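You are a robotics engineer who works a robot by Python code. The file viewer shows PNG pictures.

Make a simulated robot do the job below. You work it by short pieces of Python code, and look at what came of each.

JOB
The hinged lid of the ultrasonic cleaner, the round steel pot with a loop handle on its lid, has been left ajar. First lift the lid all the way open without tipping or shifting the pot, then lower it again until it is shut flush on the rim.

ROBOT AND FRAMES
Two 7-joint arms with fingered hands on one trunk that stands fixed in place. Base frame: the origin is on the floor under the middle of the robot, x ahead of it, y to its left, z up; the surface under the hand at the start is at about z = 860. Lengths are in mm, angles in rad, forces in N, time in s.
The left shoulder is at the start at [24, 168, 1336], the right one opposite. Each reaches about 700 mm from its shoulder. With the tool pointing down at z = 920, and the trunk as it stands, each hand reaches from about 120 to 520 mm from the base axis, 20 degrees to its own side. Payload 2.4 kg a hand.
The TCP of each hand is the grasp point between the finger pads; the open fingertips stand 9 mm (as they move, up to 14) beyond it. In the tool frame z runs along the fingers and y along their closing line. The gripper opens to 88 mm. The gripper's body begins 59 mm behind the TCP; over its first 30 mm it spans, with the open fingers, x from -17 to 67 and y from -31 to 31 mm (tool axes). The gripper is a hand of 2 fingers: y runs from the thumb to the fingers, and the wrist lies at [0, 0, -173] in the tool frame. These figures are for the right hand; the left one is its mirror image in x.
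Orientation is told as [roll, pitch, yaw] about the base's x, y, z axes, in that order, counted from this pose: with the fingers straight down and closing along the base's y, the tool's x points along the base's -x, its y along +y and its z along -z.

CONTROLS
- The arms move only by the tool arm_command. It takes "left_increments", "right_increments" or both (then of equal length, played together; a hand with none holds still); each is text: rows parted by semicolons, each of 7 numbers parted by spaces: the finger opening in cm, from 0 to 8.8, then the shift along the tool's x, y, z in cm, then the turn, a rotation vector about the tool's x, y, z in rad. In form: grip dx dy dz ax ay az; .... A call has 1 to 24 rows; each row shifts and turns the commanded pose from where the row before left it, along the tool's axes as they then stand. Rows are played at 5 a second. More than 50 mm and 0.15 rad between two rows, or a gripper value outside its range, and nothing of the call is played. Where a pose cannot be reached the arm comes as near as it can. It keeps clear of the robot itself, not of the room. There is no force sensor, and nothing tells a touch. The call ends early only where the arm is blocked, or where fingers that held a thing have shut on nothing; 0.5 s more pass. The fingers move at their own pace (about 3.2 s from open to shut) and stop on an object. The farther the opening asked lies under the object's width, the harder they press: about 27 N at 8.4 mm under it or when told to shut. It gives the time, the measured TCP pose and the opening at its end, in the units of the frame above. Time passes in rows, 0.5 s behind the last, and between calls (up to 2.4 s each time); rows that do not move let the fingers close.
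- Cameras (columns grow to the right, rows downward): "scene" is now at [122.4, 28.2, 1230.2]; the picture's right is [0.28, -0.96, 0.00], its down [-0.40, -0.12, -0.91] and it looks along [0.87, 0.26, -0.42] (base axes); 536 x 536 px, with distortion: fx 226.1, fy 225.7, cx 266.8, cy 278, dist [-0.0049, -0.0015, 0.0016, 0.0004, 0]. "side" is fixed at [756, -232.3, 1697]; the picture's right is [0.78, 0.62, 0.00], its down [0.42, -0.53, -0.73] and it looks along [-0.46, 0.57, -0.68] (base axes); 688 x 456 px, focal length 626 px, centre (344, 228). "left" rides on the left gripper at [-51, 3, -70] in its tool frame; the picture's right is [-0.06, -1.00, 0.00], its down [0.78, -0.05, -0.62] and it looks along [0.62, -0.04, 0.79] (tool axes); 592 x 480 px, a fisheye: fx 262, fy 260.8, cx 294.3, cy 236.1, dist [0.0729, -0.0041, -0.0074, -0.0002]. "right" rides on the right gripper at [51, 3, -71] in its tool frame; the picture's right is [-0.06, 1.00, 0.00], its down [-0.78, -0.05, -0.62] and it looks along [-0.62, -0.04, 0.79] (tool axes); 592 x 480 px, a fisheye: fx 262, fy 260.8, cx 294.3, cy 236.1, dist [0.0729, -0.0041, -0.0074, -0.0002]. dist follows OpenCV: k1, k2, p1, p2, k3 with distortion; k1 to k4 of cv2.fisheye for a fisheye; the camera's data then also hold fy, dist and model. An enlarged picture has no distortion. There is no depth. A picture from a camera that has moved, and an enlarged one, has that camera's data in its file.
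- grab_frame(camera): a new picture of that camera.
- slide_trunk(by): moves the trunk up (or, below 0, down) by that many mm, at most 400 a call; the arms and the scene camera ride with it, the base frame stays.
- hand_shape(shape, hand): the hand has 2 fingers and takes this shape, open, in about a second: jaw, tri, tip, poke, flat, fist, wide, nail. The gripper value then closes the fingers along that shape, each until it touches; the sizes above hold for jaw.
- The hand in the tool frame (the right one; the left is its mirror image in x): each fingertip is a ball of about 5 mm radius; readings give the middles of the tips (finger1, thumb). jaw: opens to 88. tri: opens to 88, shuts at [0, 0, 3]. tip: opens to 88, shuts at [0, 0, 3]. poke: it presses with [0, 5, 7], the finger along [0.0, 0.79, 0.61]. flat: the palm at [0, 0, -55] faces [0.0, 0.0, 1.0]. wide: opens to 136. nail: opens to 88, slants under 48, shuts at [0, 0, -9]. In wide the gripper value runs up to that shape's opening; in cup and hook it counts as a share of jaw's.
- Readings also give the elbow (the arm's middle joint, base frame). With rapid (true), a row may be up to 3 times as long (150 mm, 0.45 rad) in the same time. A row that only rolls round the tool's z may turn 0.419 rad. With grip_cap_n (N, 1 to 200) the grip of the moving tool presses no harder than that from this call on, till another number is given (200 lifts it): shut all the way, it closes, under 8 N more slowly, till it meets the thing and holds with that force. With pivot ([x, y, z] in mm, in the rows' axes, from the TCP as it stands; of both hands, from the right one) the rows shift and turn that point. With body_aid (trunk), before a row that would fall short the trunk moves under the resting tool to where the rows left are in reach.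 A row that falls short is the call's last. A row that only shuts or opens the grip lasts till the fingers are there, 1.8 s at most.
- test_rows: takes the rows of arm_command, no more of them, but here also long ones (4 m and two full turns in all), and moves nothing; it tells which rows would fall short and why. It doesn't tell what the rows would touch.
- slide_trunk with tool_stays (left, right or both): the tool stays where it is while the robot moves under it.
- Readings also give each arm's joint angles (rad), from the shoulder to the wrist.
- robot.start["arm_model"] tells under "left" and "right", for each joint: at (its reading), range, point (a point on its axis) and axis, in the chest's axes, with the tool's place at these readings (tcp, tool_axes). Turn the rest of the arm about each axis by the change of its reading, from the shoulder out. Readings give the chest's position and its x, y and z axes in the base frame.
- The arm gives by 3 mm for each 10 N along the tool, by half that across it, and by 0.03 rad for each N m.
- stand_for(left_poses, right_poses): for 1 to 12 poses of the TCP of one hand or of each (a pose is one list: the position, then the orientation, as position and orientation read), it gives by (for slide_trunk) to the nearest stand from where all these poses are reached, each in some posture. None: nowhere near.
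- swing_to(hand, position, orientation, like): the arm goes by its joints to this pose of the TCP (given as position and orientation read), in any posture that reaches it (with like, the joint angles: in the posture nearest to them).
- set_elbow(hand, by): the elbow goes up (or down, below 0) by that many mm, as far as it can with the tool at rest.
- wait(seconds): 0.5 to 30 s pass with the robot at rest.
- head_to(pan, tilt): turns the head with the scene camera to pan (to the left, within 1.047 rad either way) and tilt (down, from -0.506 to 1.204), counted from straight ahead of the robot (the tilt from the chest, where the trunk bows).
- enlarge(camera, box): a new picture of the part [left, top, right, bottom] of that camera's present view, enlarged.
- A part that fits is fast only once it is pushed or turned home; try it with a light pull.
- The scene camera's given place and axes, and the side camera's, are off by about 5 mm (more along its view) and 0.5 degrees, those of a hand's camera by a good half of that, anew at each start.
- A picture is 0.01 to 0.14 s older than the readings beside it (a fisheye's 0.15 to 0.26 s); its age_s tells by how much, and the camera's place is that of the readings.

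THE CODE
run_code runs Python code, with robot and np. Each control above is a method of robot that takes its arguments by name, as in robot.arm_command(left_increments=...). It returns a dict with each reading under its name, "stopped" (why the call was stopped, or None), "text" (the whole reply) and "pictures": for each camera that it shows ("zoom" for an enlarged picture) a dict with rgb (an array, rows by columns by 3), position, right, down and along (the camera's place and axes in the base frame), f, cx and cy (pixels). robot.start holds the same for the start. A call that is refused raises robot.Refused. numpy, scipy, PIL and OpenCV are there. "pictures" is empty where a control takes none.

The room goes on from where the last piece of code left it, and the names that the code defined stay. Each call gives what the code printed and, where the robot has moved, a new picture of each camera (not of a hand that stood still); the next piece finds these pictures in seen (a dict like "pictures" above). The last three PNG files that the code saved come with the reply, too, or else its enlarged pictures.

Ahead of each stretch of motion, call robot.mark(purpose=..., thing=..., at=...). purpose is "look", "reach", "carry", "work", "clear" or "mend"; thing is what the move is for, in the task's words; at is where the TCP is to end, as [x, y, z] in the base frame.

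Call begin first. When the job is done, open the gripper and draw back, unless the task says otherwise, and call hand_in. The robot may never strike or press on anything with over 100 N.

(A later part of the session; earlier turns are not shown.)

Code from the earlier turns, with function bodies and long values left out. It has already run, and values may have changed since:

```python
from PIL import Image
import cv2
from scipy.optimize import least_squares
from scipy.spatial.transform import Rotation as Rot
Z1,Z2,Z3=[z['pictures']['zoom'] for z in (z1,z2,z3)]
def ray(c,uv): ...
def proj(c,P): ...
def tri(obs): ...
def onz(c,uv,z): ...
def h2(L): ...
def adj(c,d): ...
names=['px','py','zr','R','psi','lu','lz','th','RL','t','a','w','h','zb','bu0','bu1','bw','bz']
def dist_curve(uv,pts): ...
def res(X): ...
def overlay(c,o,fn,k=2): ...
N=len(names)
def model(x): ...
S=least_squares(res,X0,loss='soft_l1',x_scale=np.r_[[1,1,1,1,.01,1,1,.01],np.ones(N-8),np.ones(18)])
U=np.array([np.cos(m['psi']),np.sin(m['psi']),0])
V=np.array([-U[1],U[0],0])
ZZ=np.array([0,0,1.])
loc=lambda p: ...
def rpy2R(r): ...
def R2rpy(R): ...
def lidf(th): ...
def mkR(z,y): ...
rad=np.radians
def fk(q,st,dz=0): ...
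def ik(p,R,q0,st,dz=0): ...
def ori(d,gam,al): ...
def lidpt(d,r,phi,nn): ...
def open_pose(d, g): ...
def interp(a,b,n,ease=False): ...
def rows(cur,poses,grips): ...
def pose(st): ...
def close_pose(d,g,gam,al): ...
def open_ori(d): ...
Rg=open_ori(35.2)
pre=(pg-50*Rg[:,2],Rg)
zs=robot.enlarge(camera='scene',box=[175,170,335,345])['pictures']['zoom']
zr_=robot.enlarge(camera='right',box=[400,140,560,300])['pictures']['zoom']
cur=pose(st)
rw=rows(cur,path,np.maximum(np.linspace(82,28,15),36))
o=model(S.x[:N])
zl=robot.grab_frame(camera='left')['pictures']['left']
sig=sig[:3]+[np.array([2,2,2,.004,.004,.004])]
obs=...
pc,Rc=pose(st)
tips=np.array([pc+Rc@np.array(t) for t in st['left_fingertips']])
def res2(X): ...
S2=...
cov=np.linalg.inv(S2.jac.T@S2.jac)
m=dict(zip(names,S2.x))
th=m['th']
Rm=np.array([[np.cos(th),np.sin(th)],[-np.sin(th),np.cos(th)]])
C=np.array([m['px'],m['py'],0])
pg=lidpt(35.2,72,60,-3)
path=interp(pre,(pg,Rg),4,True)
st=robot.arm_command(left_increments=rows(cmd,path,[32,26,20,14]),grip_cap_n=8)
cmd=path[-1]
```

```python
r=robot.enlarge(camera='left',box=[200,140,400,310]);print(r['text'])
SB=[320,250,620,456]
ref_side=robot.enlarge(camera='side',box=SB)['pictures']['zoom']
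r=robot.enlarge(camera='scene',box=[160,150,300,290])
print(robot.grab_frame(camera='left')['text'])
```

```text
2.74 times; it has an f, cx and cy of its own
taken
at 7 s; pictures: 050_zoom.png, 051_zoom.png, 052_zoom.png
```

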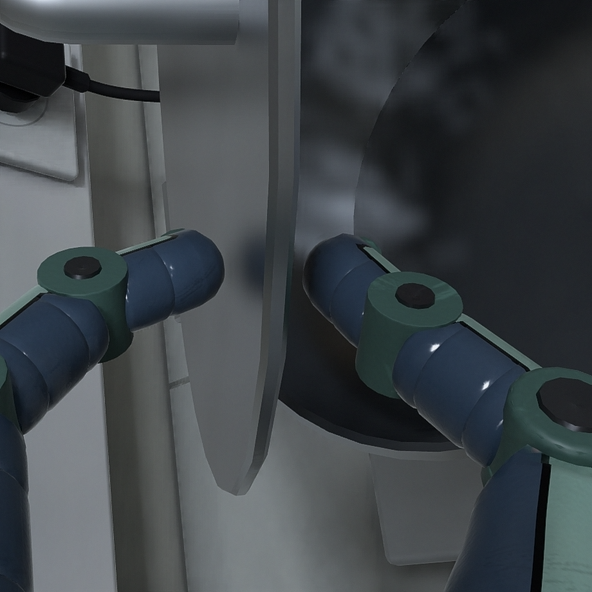

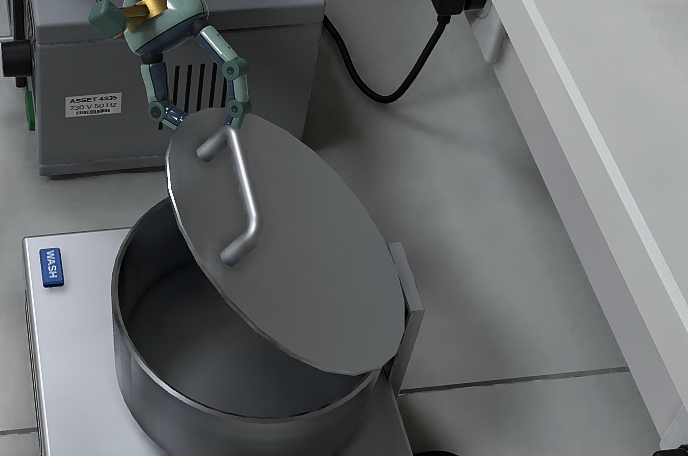

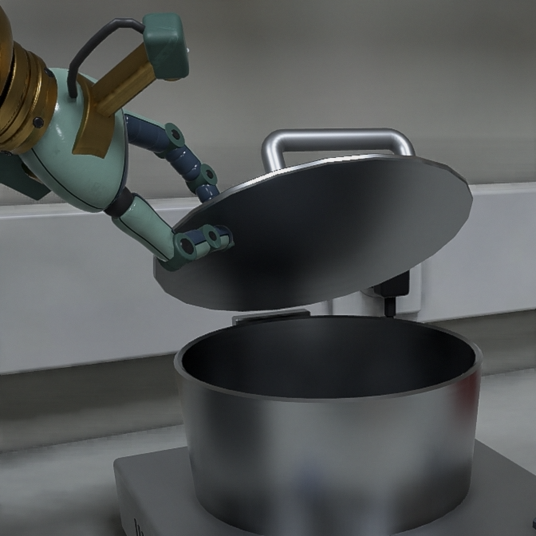

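```python
def arc(d): return lidpt(d,72,60,-3),open_ori(d)
def ease(a,b,n):
    s=np.arange(1,n+1)/n;return a+(b-a)*(0.4*s+0.6*(3*s**2-2*s**3))
def lidmodel(d):
    x=S2.x[:N].copy();t=rad(d);Rm=np.array([[np.cos(t),np.sin(t)],[-np.sin(t),np.cos(t)]]);h=np.array([93.16,5.27])
    x[5:7]=h+Rm@(np.array([0,1.])-h);x[7]=t;return model(x)
def sidecam(c): return adj(c,S2.x[N+6:N+12]*sig[1])
def show(st):
    p,R=pose(st);print('t',st['clock'],'stopped',st['stopped'],'err tool',cmd[1].T@(p-cmd[0]),Rot.from_matrix(cmd[1].T@R).as_rotvec(),'gap',st['left_finger_gap'],st['left_fingertips'],st['left_joint angles'])
path=[arc(d) for d in ease(35.2,75,10)]
rw=rows(cmd,path,14);print(robot.test_rows(left_increments=rows(cmd,path+[arc(d) for d in range(80,121,5)],14))['text'])
robot.mark(purpose='work',thing='lid of the ultrasonic cleaner',at=[float(x) for x in path[-1][0]])
st=robot.arm_command(left_increments=rw);cmd=path[-1];dcur=75;show(st)
zz=robot.enlarge(camera='side',box=SB)['pictures']['zoom'];shots={75:zz}
overlay(sidecam(zz),lidmodel(72),'a.png')
```

```text
every row is in reach
left fingertips at the last pose, as now bent (base frame): [[621.0, 358.0, 1105.0], [616.0, 344.0, 1112.0]]
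t 9.7 stopped None err tool [-2.437 -0.435  0.096] [ 0.001 -0.003  0.006] gap 13.3 [[0.0, 11.6, 2.3], [0.5, -12.3, 2.9]] [1.056, 1.119, -1.009, 1.405, -0.949, 0.476, -2.801]
at 10 s; pictures: scene, left, side, a.png
```

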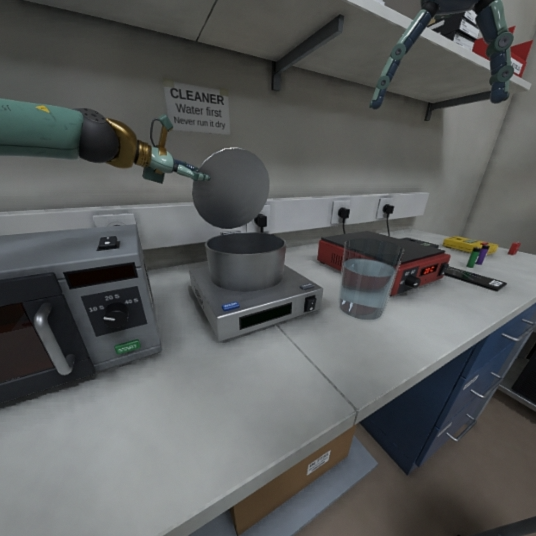

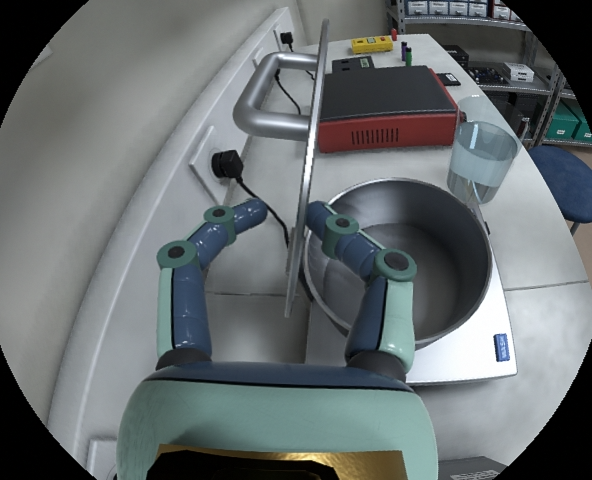

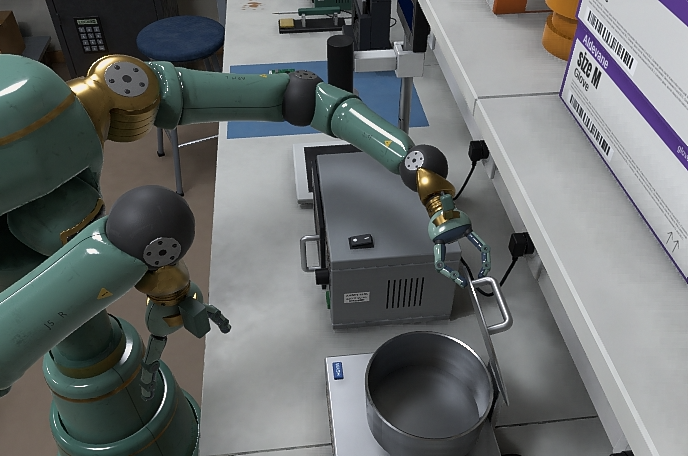

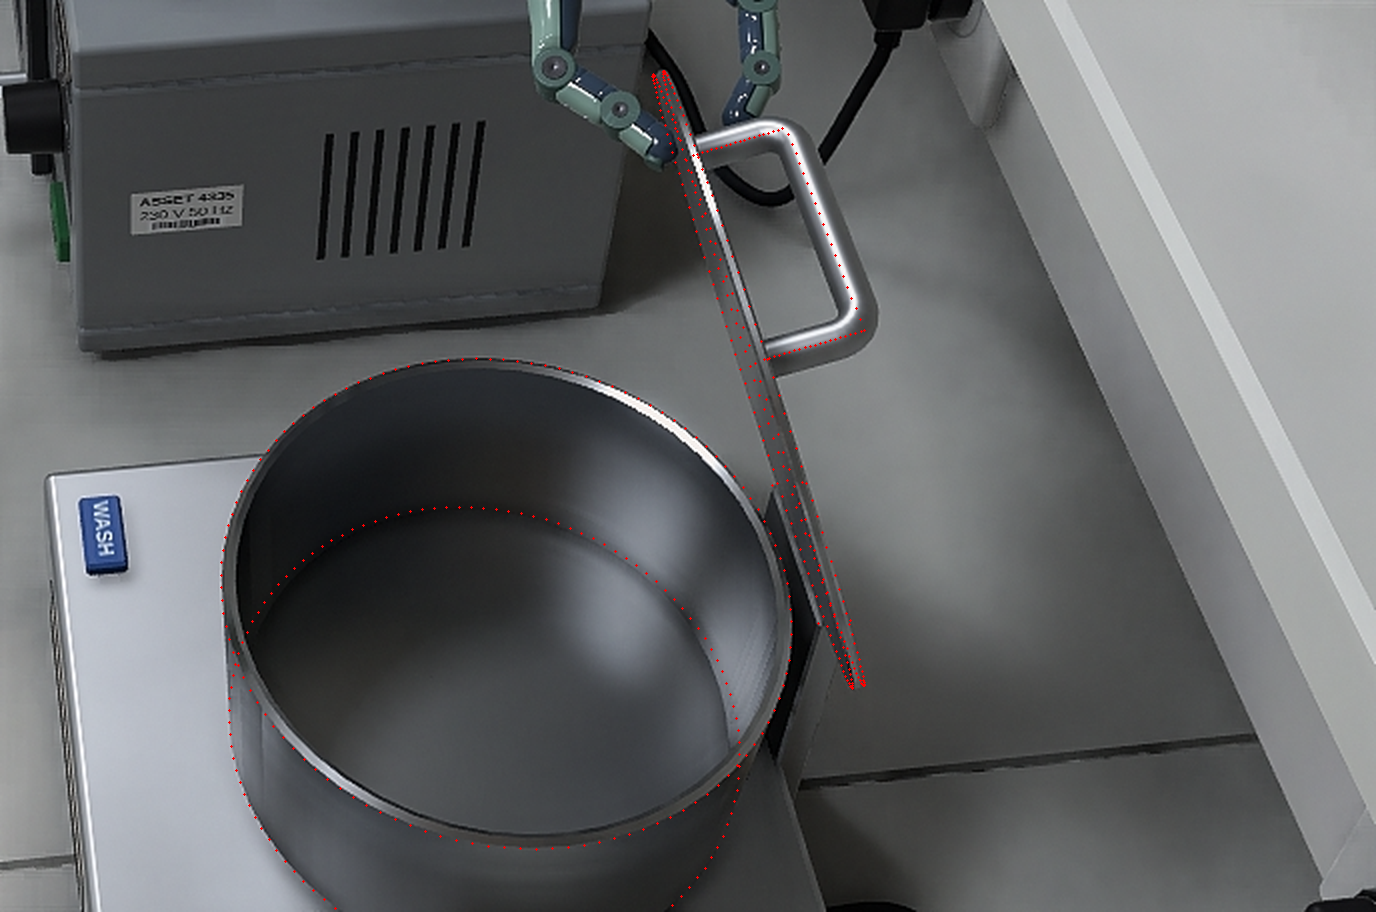

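```python
from scipy.ndimage import map_coordinates,gaussian_filter
def gray(z): return z['rgb'].astype(np.float32).mean(2)
def lidangle(z,guess,w=8):
    g=gray(z);g=gaussian_filter(g,1)-gaussian_filter(g,5);c=sidecam(z);ds=np.arange(guess-w,guess+w,0.1);sc=[]
    for d in ds:
        uv=proj(c,lidmodel(d)['bar'][10:-10]);sc.append(map_coordinates(g,uv[:,::-1].T,order=1).mean())
    return round(float(ds[np.argmax(sc)]),1),round(float(max(sc)),1)
def potshift(z):
    out=[]
    for (x0,y0,x1,y1) in((15,228,75,300),(105,300,280,430)):
        r=cv2.matchTemplate(gray(z)[y0-10:y1+10,x0-10:x1+10],gray(shots[75])[y0:y1,x0:x1],cv2.TM_CCOEFF_NORMED);j,i=np.unravel_index(r.argmax(),r.shape)
        f=lambda a,b,c:(a-c)/(2*(a-2*b+c))
        out.append((round(float(i-10+f(*r[j,i-1:i+2])),2),round(float(j-10+f(*r[j-1:j+2,i])),2)) if 0<i<20 and 0<j<20 else (99,99))
    return out
print(lidangle(zz,72),potshift(ref_side))
def step(d,n):
    global st,cmd,dcur,zz
    path=[arc(x) for x in np.linspace(dcur,d,n+1)[1:]]
    robot.mark(purpose='work',thing='lid of the ultrasonic cleaner',at=[float(x) for x in path[-1][0]])
    st=robot.arm_command(left_increments=rows(cmd,path,14));cmd=path[-1];dcur=d;show(st)
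    zz=robot.enlarge(camera='side',box=SB)['pictures']['zoom'];shots[d]=zz
    a=lidangle(zz,d-3);s=potshift(zz);print('cmd',d,'lid',a,'pot',s);return a[0],s
a,s=step(89,4)
overlay(sidecam(zz),lidmodel(a),'a.png')
```

```text
(72.2, 88.8) [(0.0, 0.01), (-0.02, -0.01)]
t 11.0 stopped None err tool [-1.385 -1.926 -0.651] [-0.001 -0.001 -0.   ] gap 14.8 [[0.0, 11.6, 2.3], [0.3, -13.1, 2.9]] [1.058, 1.038, -0.944, 1.22, -0.827, 0.538, -2.737]
cmd 89 lid (86.5, 85.0) pot [(0.0, 0.0), (-0.02, 0.0)]
at 11 s; pictures: scene, left, side, a.png
```

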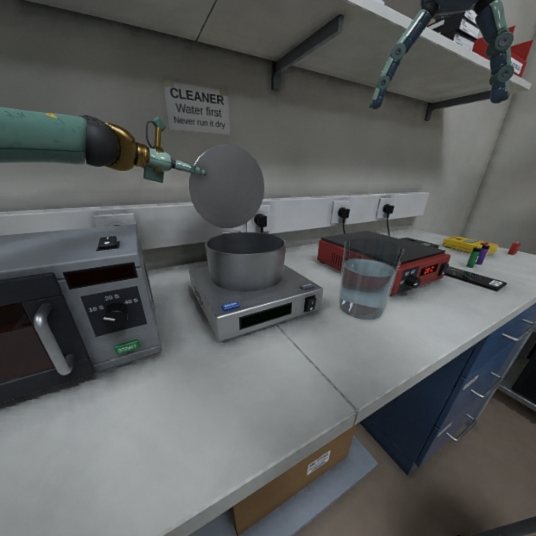

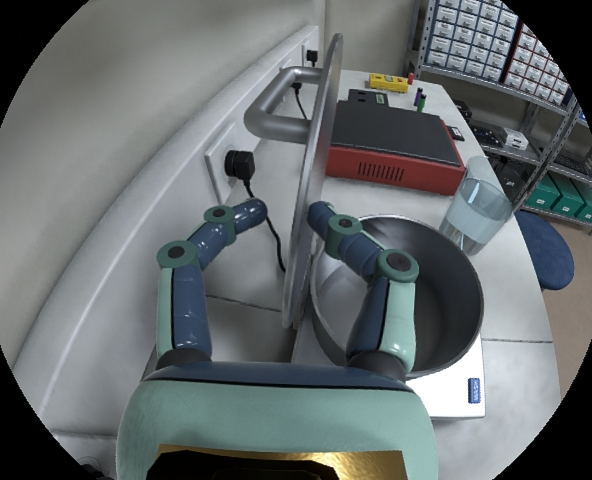

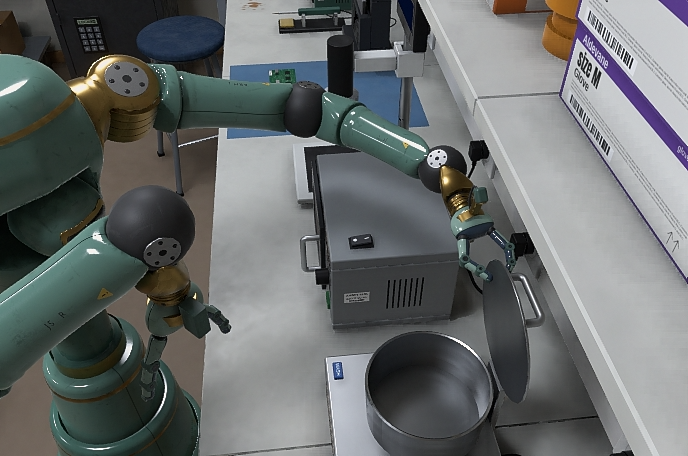

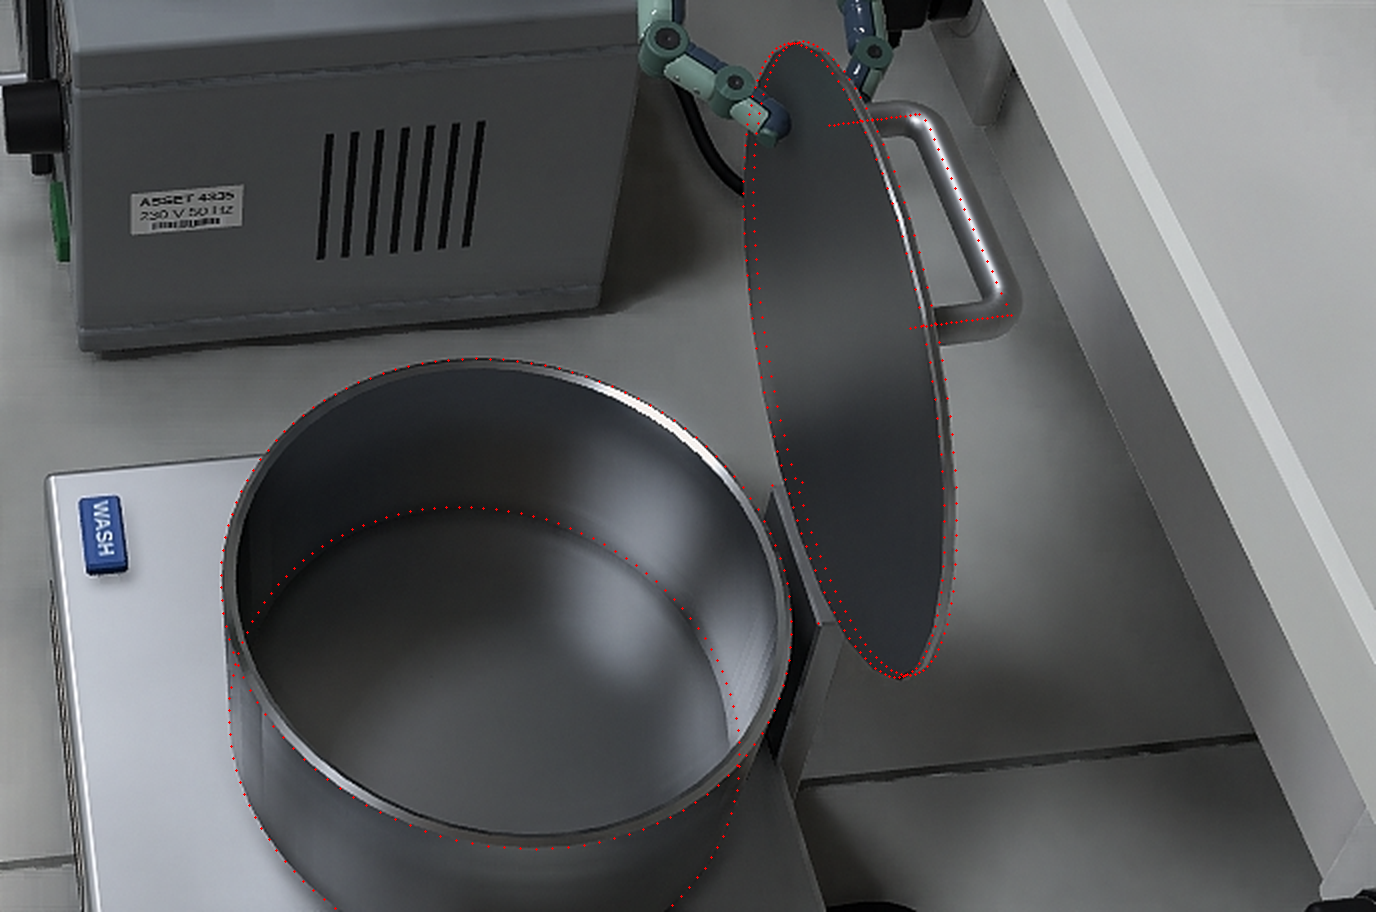

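```python
for d in (93,96.5,100,103.5,107,110.5):
    a,s=step(d,1)
    if abs(d-a-2.6)>0.9 or np.abs(s).max()>0.3 or st['stopped'] or st['left_fingertips'][1][1]<-14.5: break
overlay(sidecam(zz),lidmodel(a),'a.png')
```

```text
t 11.7 stopped None err tool [-0.937 -0.216  0.006] [ 0.004 -0.002 -0.001] gap 14.4 [[0.0, 11.6, 2.3], [0.3, -13.1, 2.9]] [1.065, 1.011, -0.934, 1.161, -0.803, 0.55, -2.709]
cmd 93 lid (90.6, 77.4) pot [(0.0, 0.0), (-0.02, 0.0)]
t 12.4 stopped None err tool [-0.623 -3.159 -0.427] [0.002 0.002 0.001] gap 14.5 [[0.0, 11.6, 2.3], [-0.5, -15.9, 3.4]] [1.079, 0.995, -0.939, 1.119, -0.792, 0.559, -2.667]
cmd 96.5 lid (91.6, 75.2) pot [(0.0, 0.0), (-0.02, 0.0)]
at 12 s; pictures: scene, left, side, a.png
```

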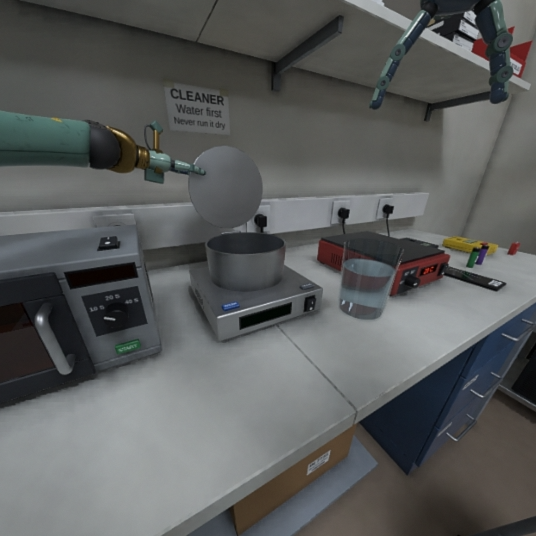

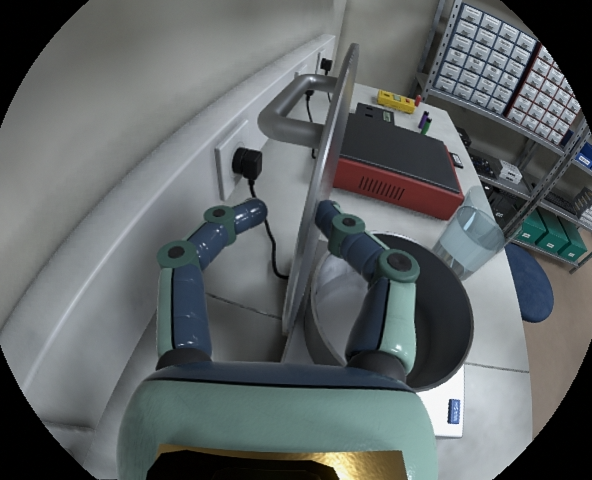

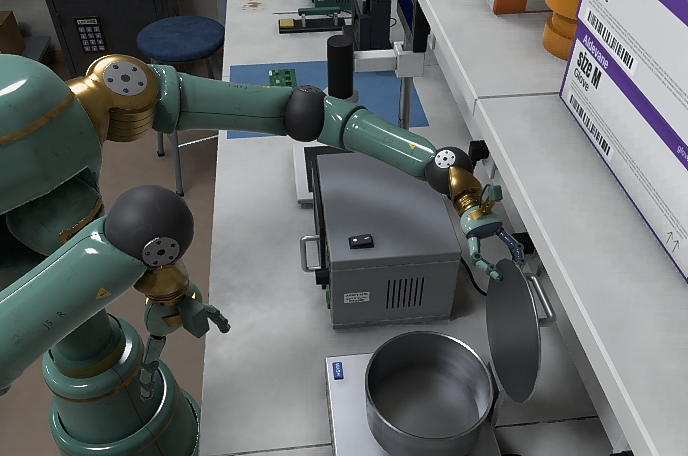

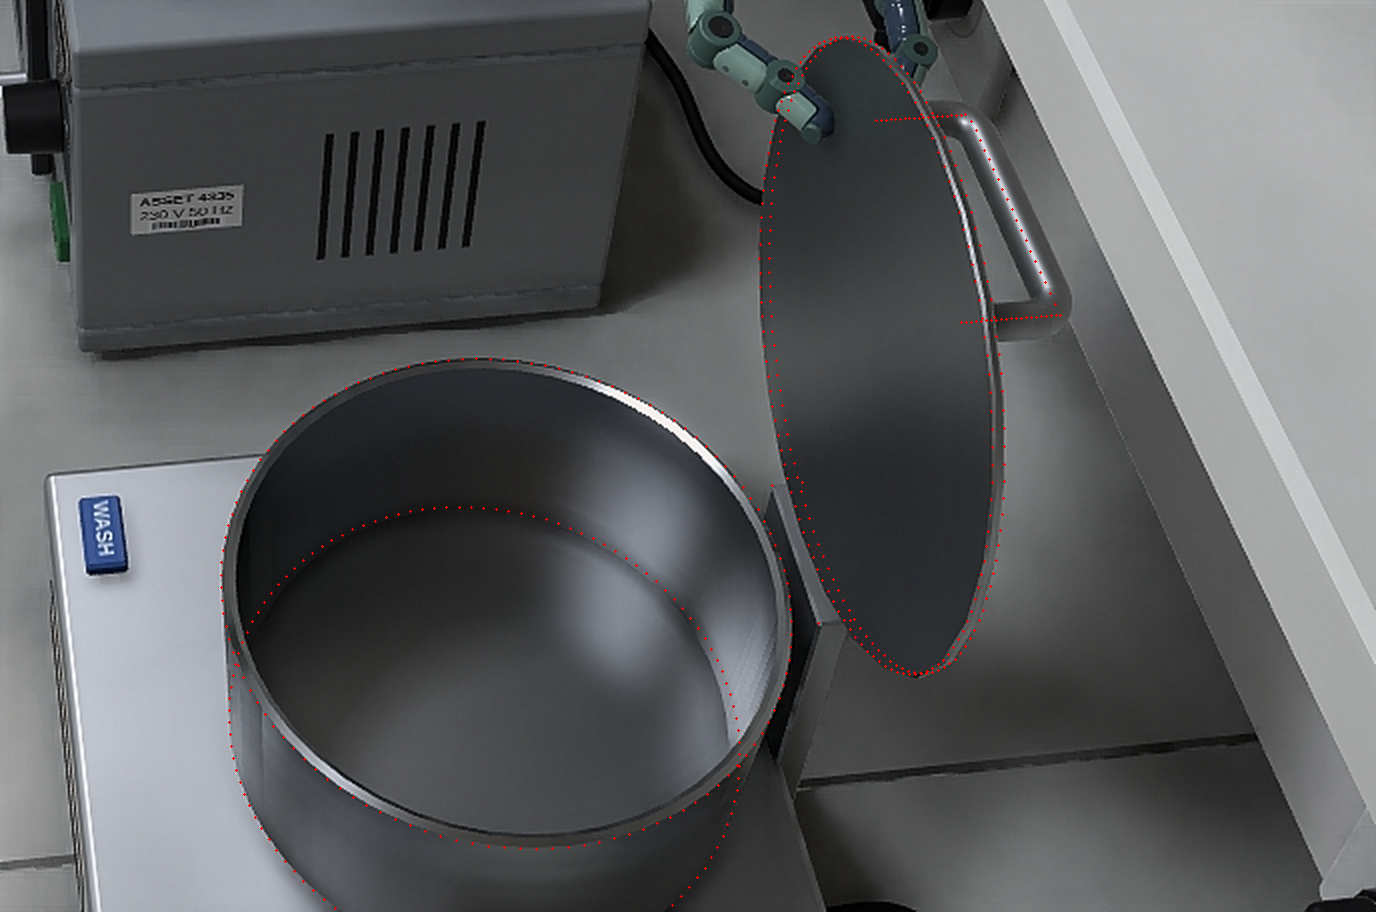

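```python
zz=robot.enlarge(camera='side',box=SB)['pictures']['zoom'];a=lidangle(zz,92);print('still',a,potshift(zz))
assert abs(a[0]-91.6)<0.4
def carc(d):
    return lidpt(d,72,60,-3),ori(d,np.interp(d,[20,35,120],[55,55,88]),np.interp(d,[20,96.5],[-24,np.interp(96.5,[35,120],[-12,26])]))
def top_pose(d,g,al):
    R=ori(d,55,al);return lidpt(d,68,60,-1.2+5)-R@np.array([0,g/2+5,2.5]),R
path=[carc(d) for d in ease(96.5,20,15)]
fin=[top_pose(18,20,-31),top_pose(14,26,-38),top_pose(10,32,-44),top_pose(6,34,-48),top_pose(0,34,-52)]
t=robot.test_rows(left_increments=rows(cmd,path+fin,14));print(t['text'])
q=np.array(st['left_joint angles'])
for p,R in path+fin:
    q,er=ik(p,R,q,st);pts=fk(q,st)[2];print(loc(p).round(),'w',loc(pts[5]).round(),'e',loc(pts[3]).round(),q.round(2),round(er,1))
if 'every row is in reach' in t['text']:
    robot.mark(purpose='work',thing='lid of the ultrasonic cleaner',at=[float(x) for x in path[-1][0]])
    st=robot.arm_command(left_increments=rows(cmd,path,14));cmd=path[-1];show(st)
    zz=robot.enlarge(camera='side',box=SB)['pictures']['zoom'];a=lidangle(zz,22);print(a,potshift(zz))
    overlay(sidecam(zz),lidmodel(a[0]),'a.png')
```

```text
still (91.6, 75.3) [(0.0, 0.0), (-0.02, 0.0)]
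every row is in reach
left fingertips at the last pose, as now bent (base frame): [[479.0, 218.0, 991.0], [458.0, 222.0, 973.0]]
[  99.   62. 1123.] w [  59.  226. 1161.] e [-134.  387. 1164.] [ 1.07  0.97 -0.93  1.09 -0.79  0.59 -2.73] 0.0
[  91.   62. 1123.] w [  54.  227. 1162.] e [-135.  392. 1164.] [ 1.06  0.99 -0.93  1.13 -0.81  0.59 -2.77] 0.0
[  80.   62. 1122.] w [  47.  227. 1165.] e [-136.  399. 1165.] [ 1.05  1.02 -0.93  1.19 -0.84  0.58 -2.8 ] 0.0
[  68.   62. 1120.] w [  39.  226. 1167.] e [-137.  406. 1168.] [ 1.05  1.05 -0.95  1.26 -0.88  0.57 -2.83] 0.0
[  56.   62. 1117.] w [  28.  225. 1170.] e [-137.  414. 1171.] [ 1.05  1.08 -0.98  1.33 -0.94  0.55 -2.85] 0.0
[  42.   62. 1112.] w [  16.  223. 1172.] e [-138.  421. 1175.] [ 1.06  1.11 -1.02  1.41 -1.02  0.53 -2.84] 0.0
[  29.   62. 1106.] w [   1.  219. 1173.] e [-139.  427. 1180.] [ 1.08  1.14 -1.08  1.49 -1.14  0.5  -2.8 ] 0.0
[  17.   62. 1097.] w [ -14.  215. 1172.] e [-140.  432. 1185.] [ 1.11  1.17 -1.14  1.57 -1.3   0.47 -2.71] 0.0
[   5.   62. 1088.] w [ -30.  211. 1170.] e [-140.  435. 1188.] [ 1.13  1.19 -1.19  1.65 -1.52  0.46 -2.57] 0.0
[  -5.   62. 1078.] w [ -46.  205. 1166.] e [-141.  437. 1187.] [ 1.13  1.19 -1.21  1.72 -1.76  0.47 -2.42] 0.0
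[ -13.   62. 1067.] w [ -61.  200. 1161.] e [-142.  436. 1184.] [ 1.1   1.19 -1.21  1.78 -1.98  0.51 -2.28] 0.0
[ -19.   62. 1057.] w [ -72.  197. 1152.] e [-142.  436. 1180.] [ 1.07  1.18 -1.21  1.81 -2.12  0.53 -2.22] 0.0
[ -24.   62. 1048.] w [ -80.  195. 1144.] e [-143.  436. 1176.] [ 1.05  1.17 -1.21  1.84 -2.23  0.54 -2.19] 0.0
[ -27.   62. 1040.] w [ -86.  193. 1137.] e [-144.  435. 1172.] [ 1.02  1.17 -1.21  1.85 -2.31  0.55 -2.17] 0.0
[ -29.   62. 1035.] w [ -90.  192. 1132.] e [-144.  434. 1170.] [ 1.01  1.16 -1.21  1.86 -2.37  0.56 -2.15] 0.0
[ -35.   67. 1027.] w [ -89.  189. 1138.] e [-142.  431. 1174.] [ 1.06  1.16 -1.24  1.85 -2.22  0.64 -2.28] 0.0
[ -39.   70. 1018.] w [ -90.  181. 1140.] e [-140.  425. 1175.] [ 1.09  1.13 -1.27  1.84 -2.17  0.73 -2.36] 0.0
[ -43.   72. 1008.] w [ -92.  174. 1139.] e [-138.  419. 1174.] [ 1.11  1.11 -1.29  1.83 -2.16  0.81 -2.4 ] 0.0
[-44.  74. 999.] w [ -97.  169. 1134.] e [-137.  413. 1172.] [ 1.11  1.09 -1.31  1.83 -2.21  0.86 -2.4 ] 0.0
[-45.  74. 986.] w [-106.  162. 1122.] e [-137.  407. 1166.] [ 1.1   1.06 -1.34  1.83 -2.32  0.9  -2.36] 0.0
t 15.8 stopped None err tool [0.511 0.821 0.187] [-0.004 -0.005  0.002] gap 14.8 [[0.0, 11.6, 2.3], [-0.4, -13.3, 3.0]] [1.084, 1.185, -1.309, 1.89, -2.423, 0.543, -2.07]
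(18.0, 85.5) [(0.01, 0.0), (-0.1, 0.03)]
at 16 s; pictures: scene, left, side, a.png
```

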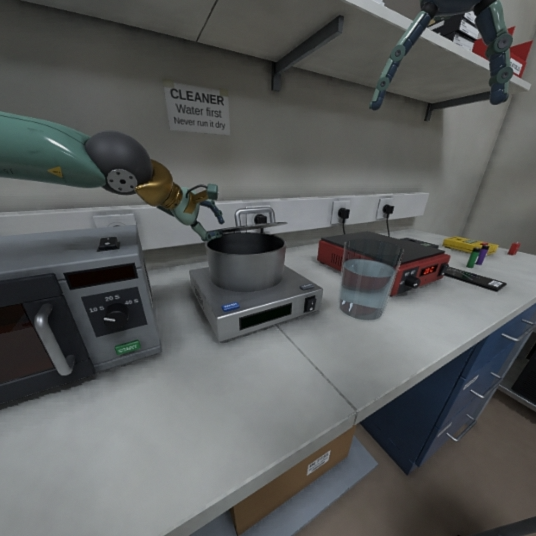

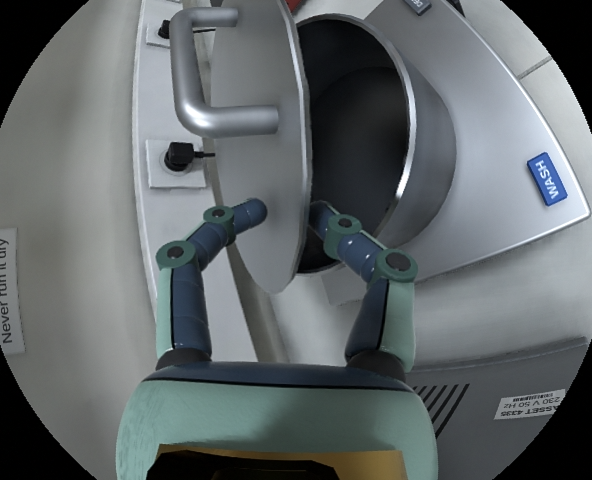

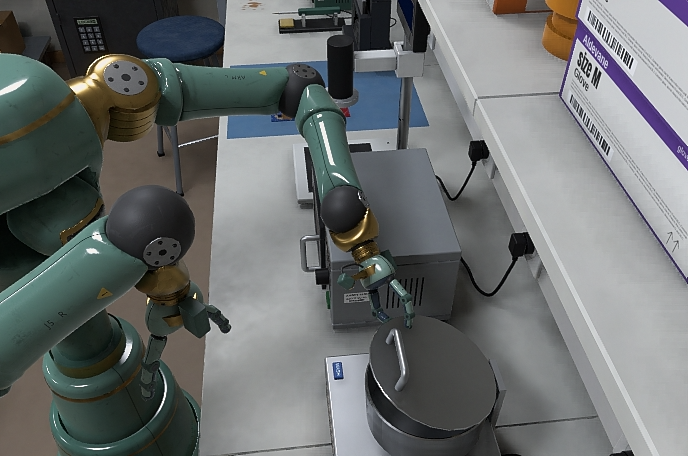

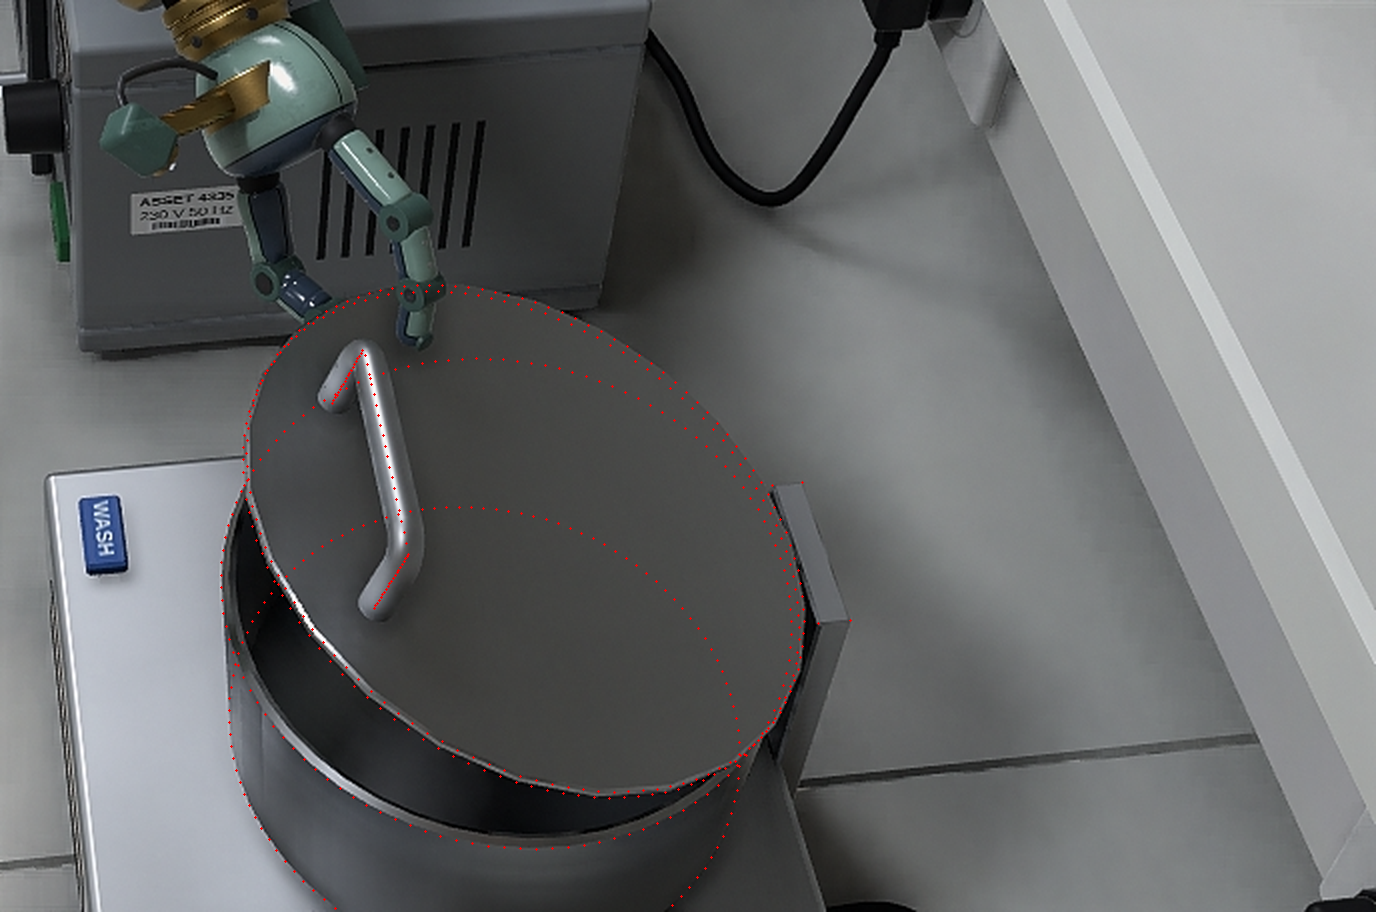

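```python
zr=m['zr'];RAD=-U*np.cos(rad(60))+V*np.sin(rad(60))
def thumb_pose(r,h,al,g=14):
    R=ori(0,58,al);return C+RAD*r+ZZ*(zr+h)-R@np.array([0,-(g/2+6.1),3]),R
p,R=pose(st);tt=p+R@np.array(st['left_fingertips'][1]);l=loc(tt);print('thumb now',l,np.hypot(*l[:2]),l[2]-zr)
goal=thumb_pose(79,11,-34)
path=interp(cmd,goal,5,True)
q=np.array(st['left_joint angles'])
for p,R in path:
    q,er=ik(p,R,q,st);pts=fk(q,st)[2];print(loc(p).round(),'w',loc(pts[5]).round(),'e',loc(pts[3]).round(),q.round(2),round(er,1))
robot.mark(purpose='work',thing='lid of the ultrasonic cleaner',at=[float(x) for x in path[-1][0]])
st=robot.arm_command(left_increments=rows(cmd,path,14));cmd=path[-1];show(st)
zz=robot.enlarge(camera='side',box=SB)['pictures']['zoom'];a=lidangle(zz,7);print(a,potshift(zz))
overlay(sidecam(zz),lidmodel(a[0]),'a.png',1)
z=robot.enlarge(camera='left',box=[190,110,430,320])['pictures']['zoom'];Image.fromarray(z['rgb']).save('b.png')
z=robot.enlarge(camera='scene',box=[170,200,260,290])['pictures']['zoom'];Image.fromarray(z['rgb']).resize((1072,1072),Image.LANCZOS).save('c.png')
```

```text
thumb now [ -34.432   64.155 1023.346] 72.81071040323764 35.03835910024725
[ -30.   63. 1031.] w [ -94.  191. 1129.] e [-139.  433. 1176.] [ 1.08  1.17 -1.32  1.88 -2.45  0.56 -2.09] 0.0
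[ -32.   63. 1026.] w [ -99.  190. 1124.] e [-140.  432. 1174.] [ 1.07  1.16 -1.32  1.89 -2.52  0.58 -2.09] 0.0
[ -34.   64. 1021.] w [-104.  188. 1118.] e [-140.  431. 1171.] [ 1.05  1.15 -1.32  1.9  -2.6   0.6  -2.09] 0.0
[ -36.   64. 1015.] w [-109.  187. 1112.] e [-140.  430. 1168.] [ 1.04  1.15 -1.33  1.91 -2.67  0.63 -2.1 ] 0.0
[ -37.   64. 1012.] w [-113.  186. 1109.] e [-141.  429. 1166.] [ 1.03  1.14 -1.33  1.91 -2.71  0.64 -2.11] 0.0
t 17.3 stopped None err tool [-1.452  0.559  0.373] [-0.002  0.005  0.   ] gap 14.9 [[0.0, 11.6, 2.3], [-0.4, -13.3, 3.0]] [1.021, 1.143, -1.323, 1.934, -2.723, 0.66, -2.096]
(5.6, 82.0) [(0.01, 0.01), (-0.15, 0.01)]
at 17 s; pictures: scene, left, side, a.png, b.png, c.png
```

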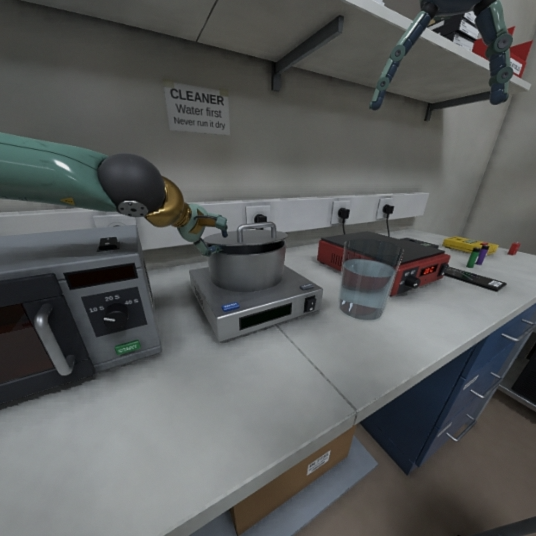

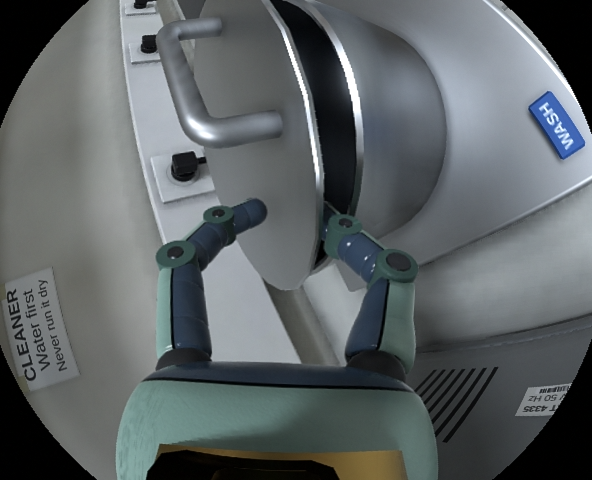

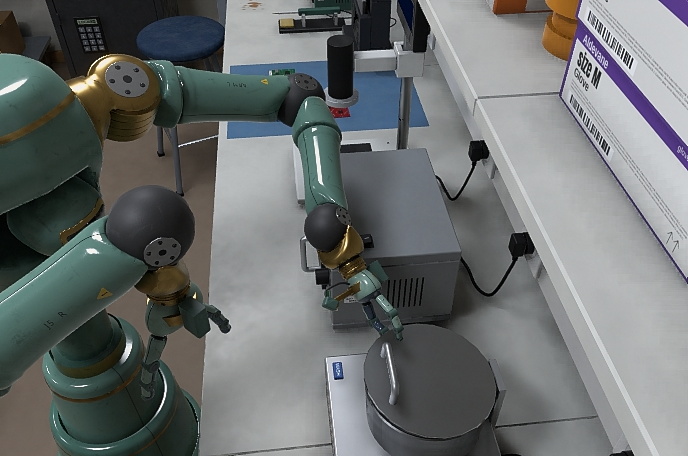

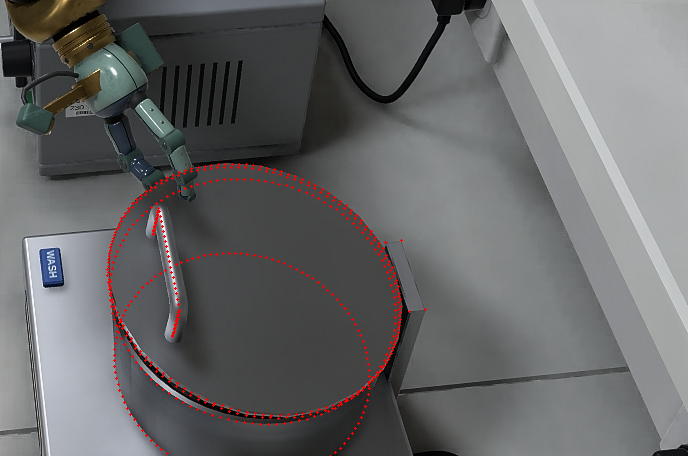

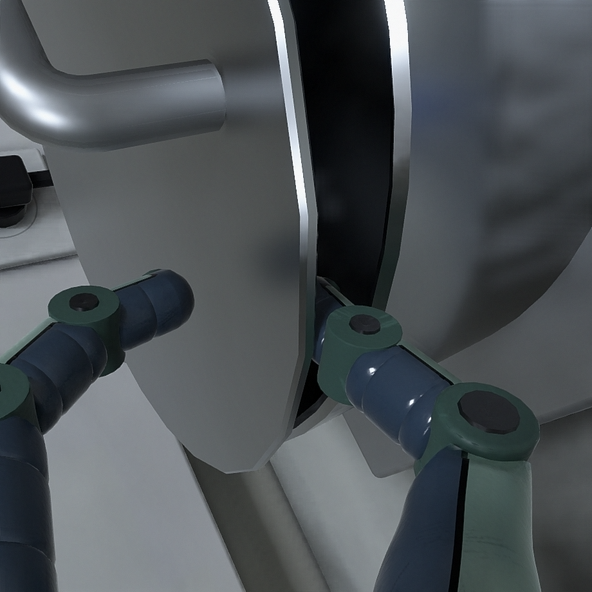

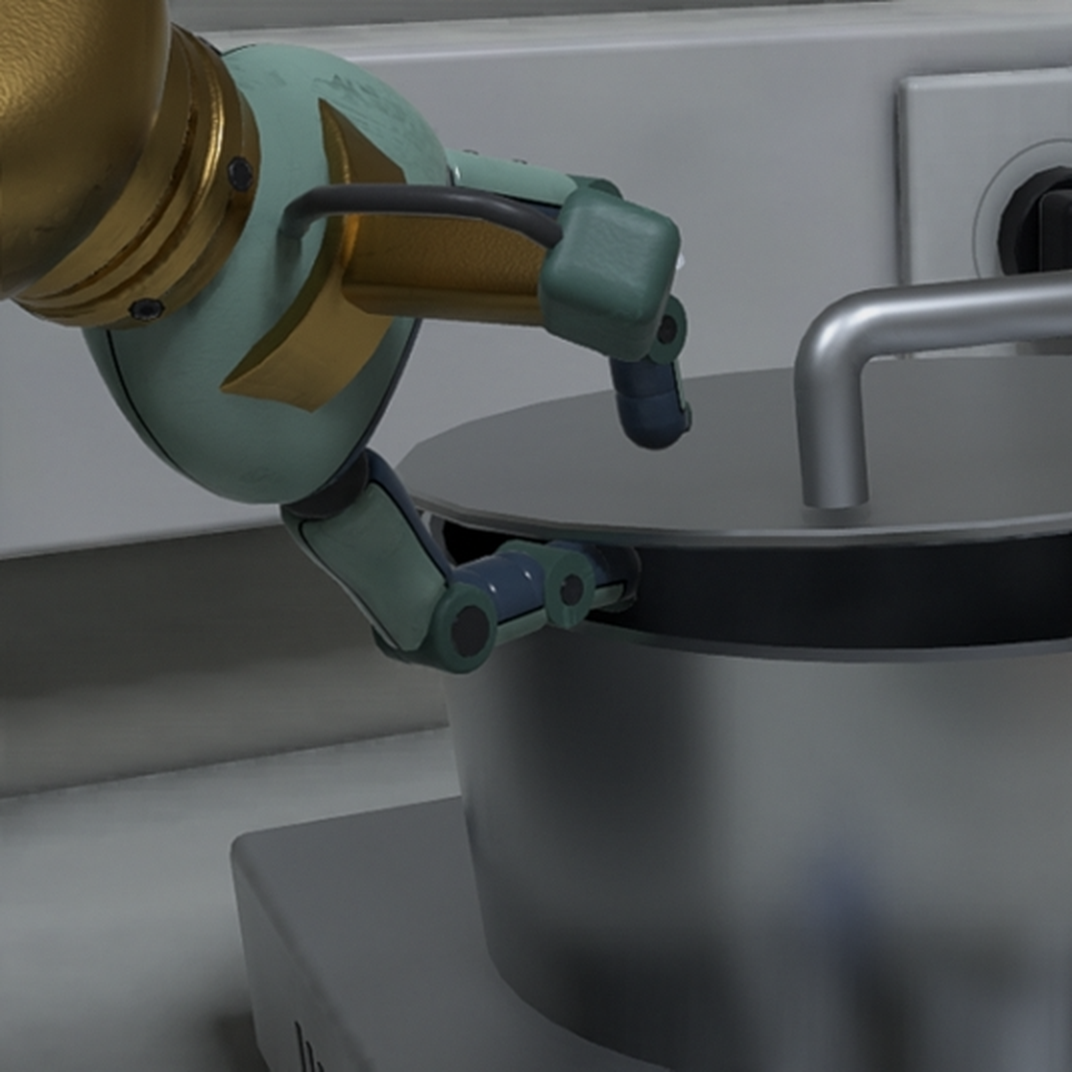

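```python
path=[thumb_pose(r,h,al) for r,h,al in[(82,9.7,-34.5),(85,8.7,-35),(87.5,7.2,-35.5),(89.5,5.2,-36),(91.5,2.8,-36.5),(93.5,0.3,-37),(96,-2,-38)]]
robot.mark(purpose='work',thing='lid of the ultrasonic cleaner',at=[float(x) for x in path[-1][0]])
st=robot.arm_command(left_increments=rows(cmd,path,14));cmd=path[-1];show(st)
zz=robot.enlarge(camera='side',box=SB)['pictures']['zoom'];a=lidangle(zz,2);print(a,potshift(zz))
overlay(sidecam(zz),lidmodel(0),'a.png',2)
z=robot.enlarge(camera='left',box=[190,110,430,320])['pictures']['zoom'];Image.fromarray(z['rgb']).save('b.png')
z=robot.enlarge(camera='scene',box=[195,205,295,305])['pictures']['zoom'];Image.fromarray(z['rgb']).resize((1072,1072),Image.LANCZOS).save('c.png')
```

```text
t 19.3 stopped None err tool [-1.138  0.296 -1.12 ] [-0.002  0.001 -0.001] gap 14.9 [[0.0, 11.6, 2.3], [-0.4, -13.3, 3.0]] [1.019, 1.175, -1.349, 1.967, -2.665, 0.684, -2.129]
(-0.0, 79.2) [(0.02, 0.01), (99, 99)]
at 19 s; pictures: scene, left, side, a.png, b.png, c.png
```

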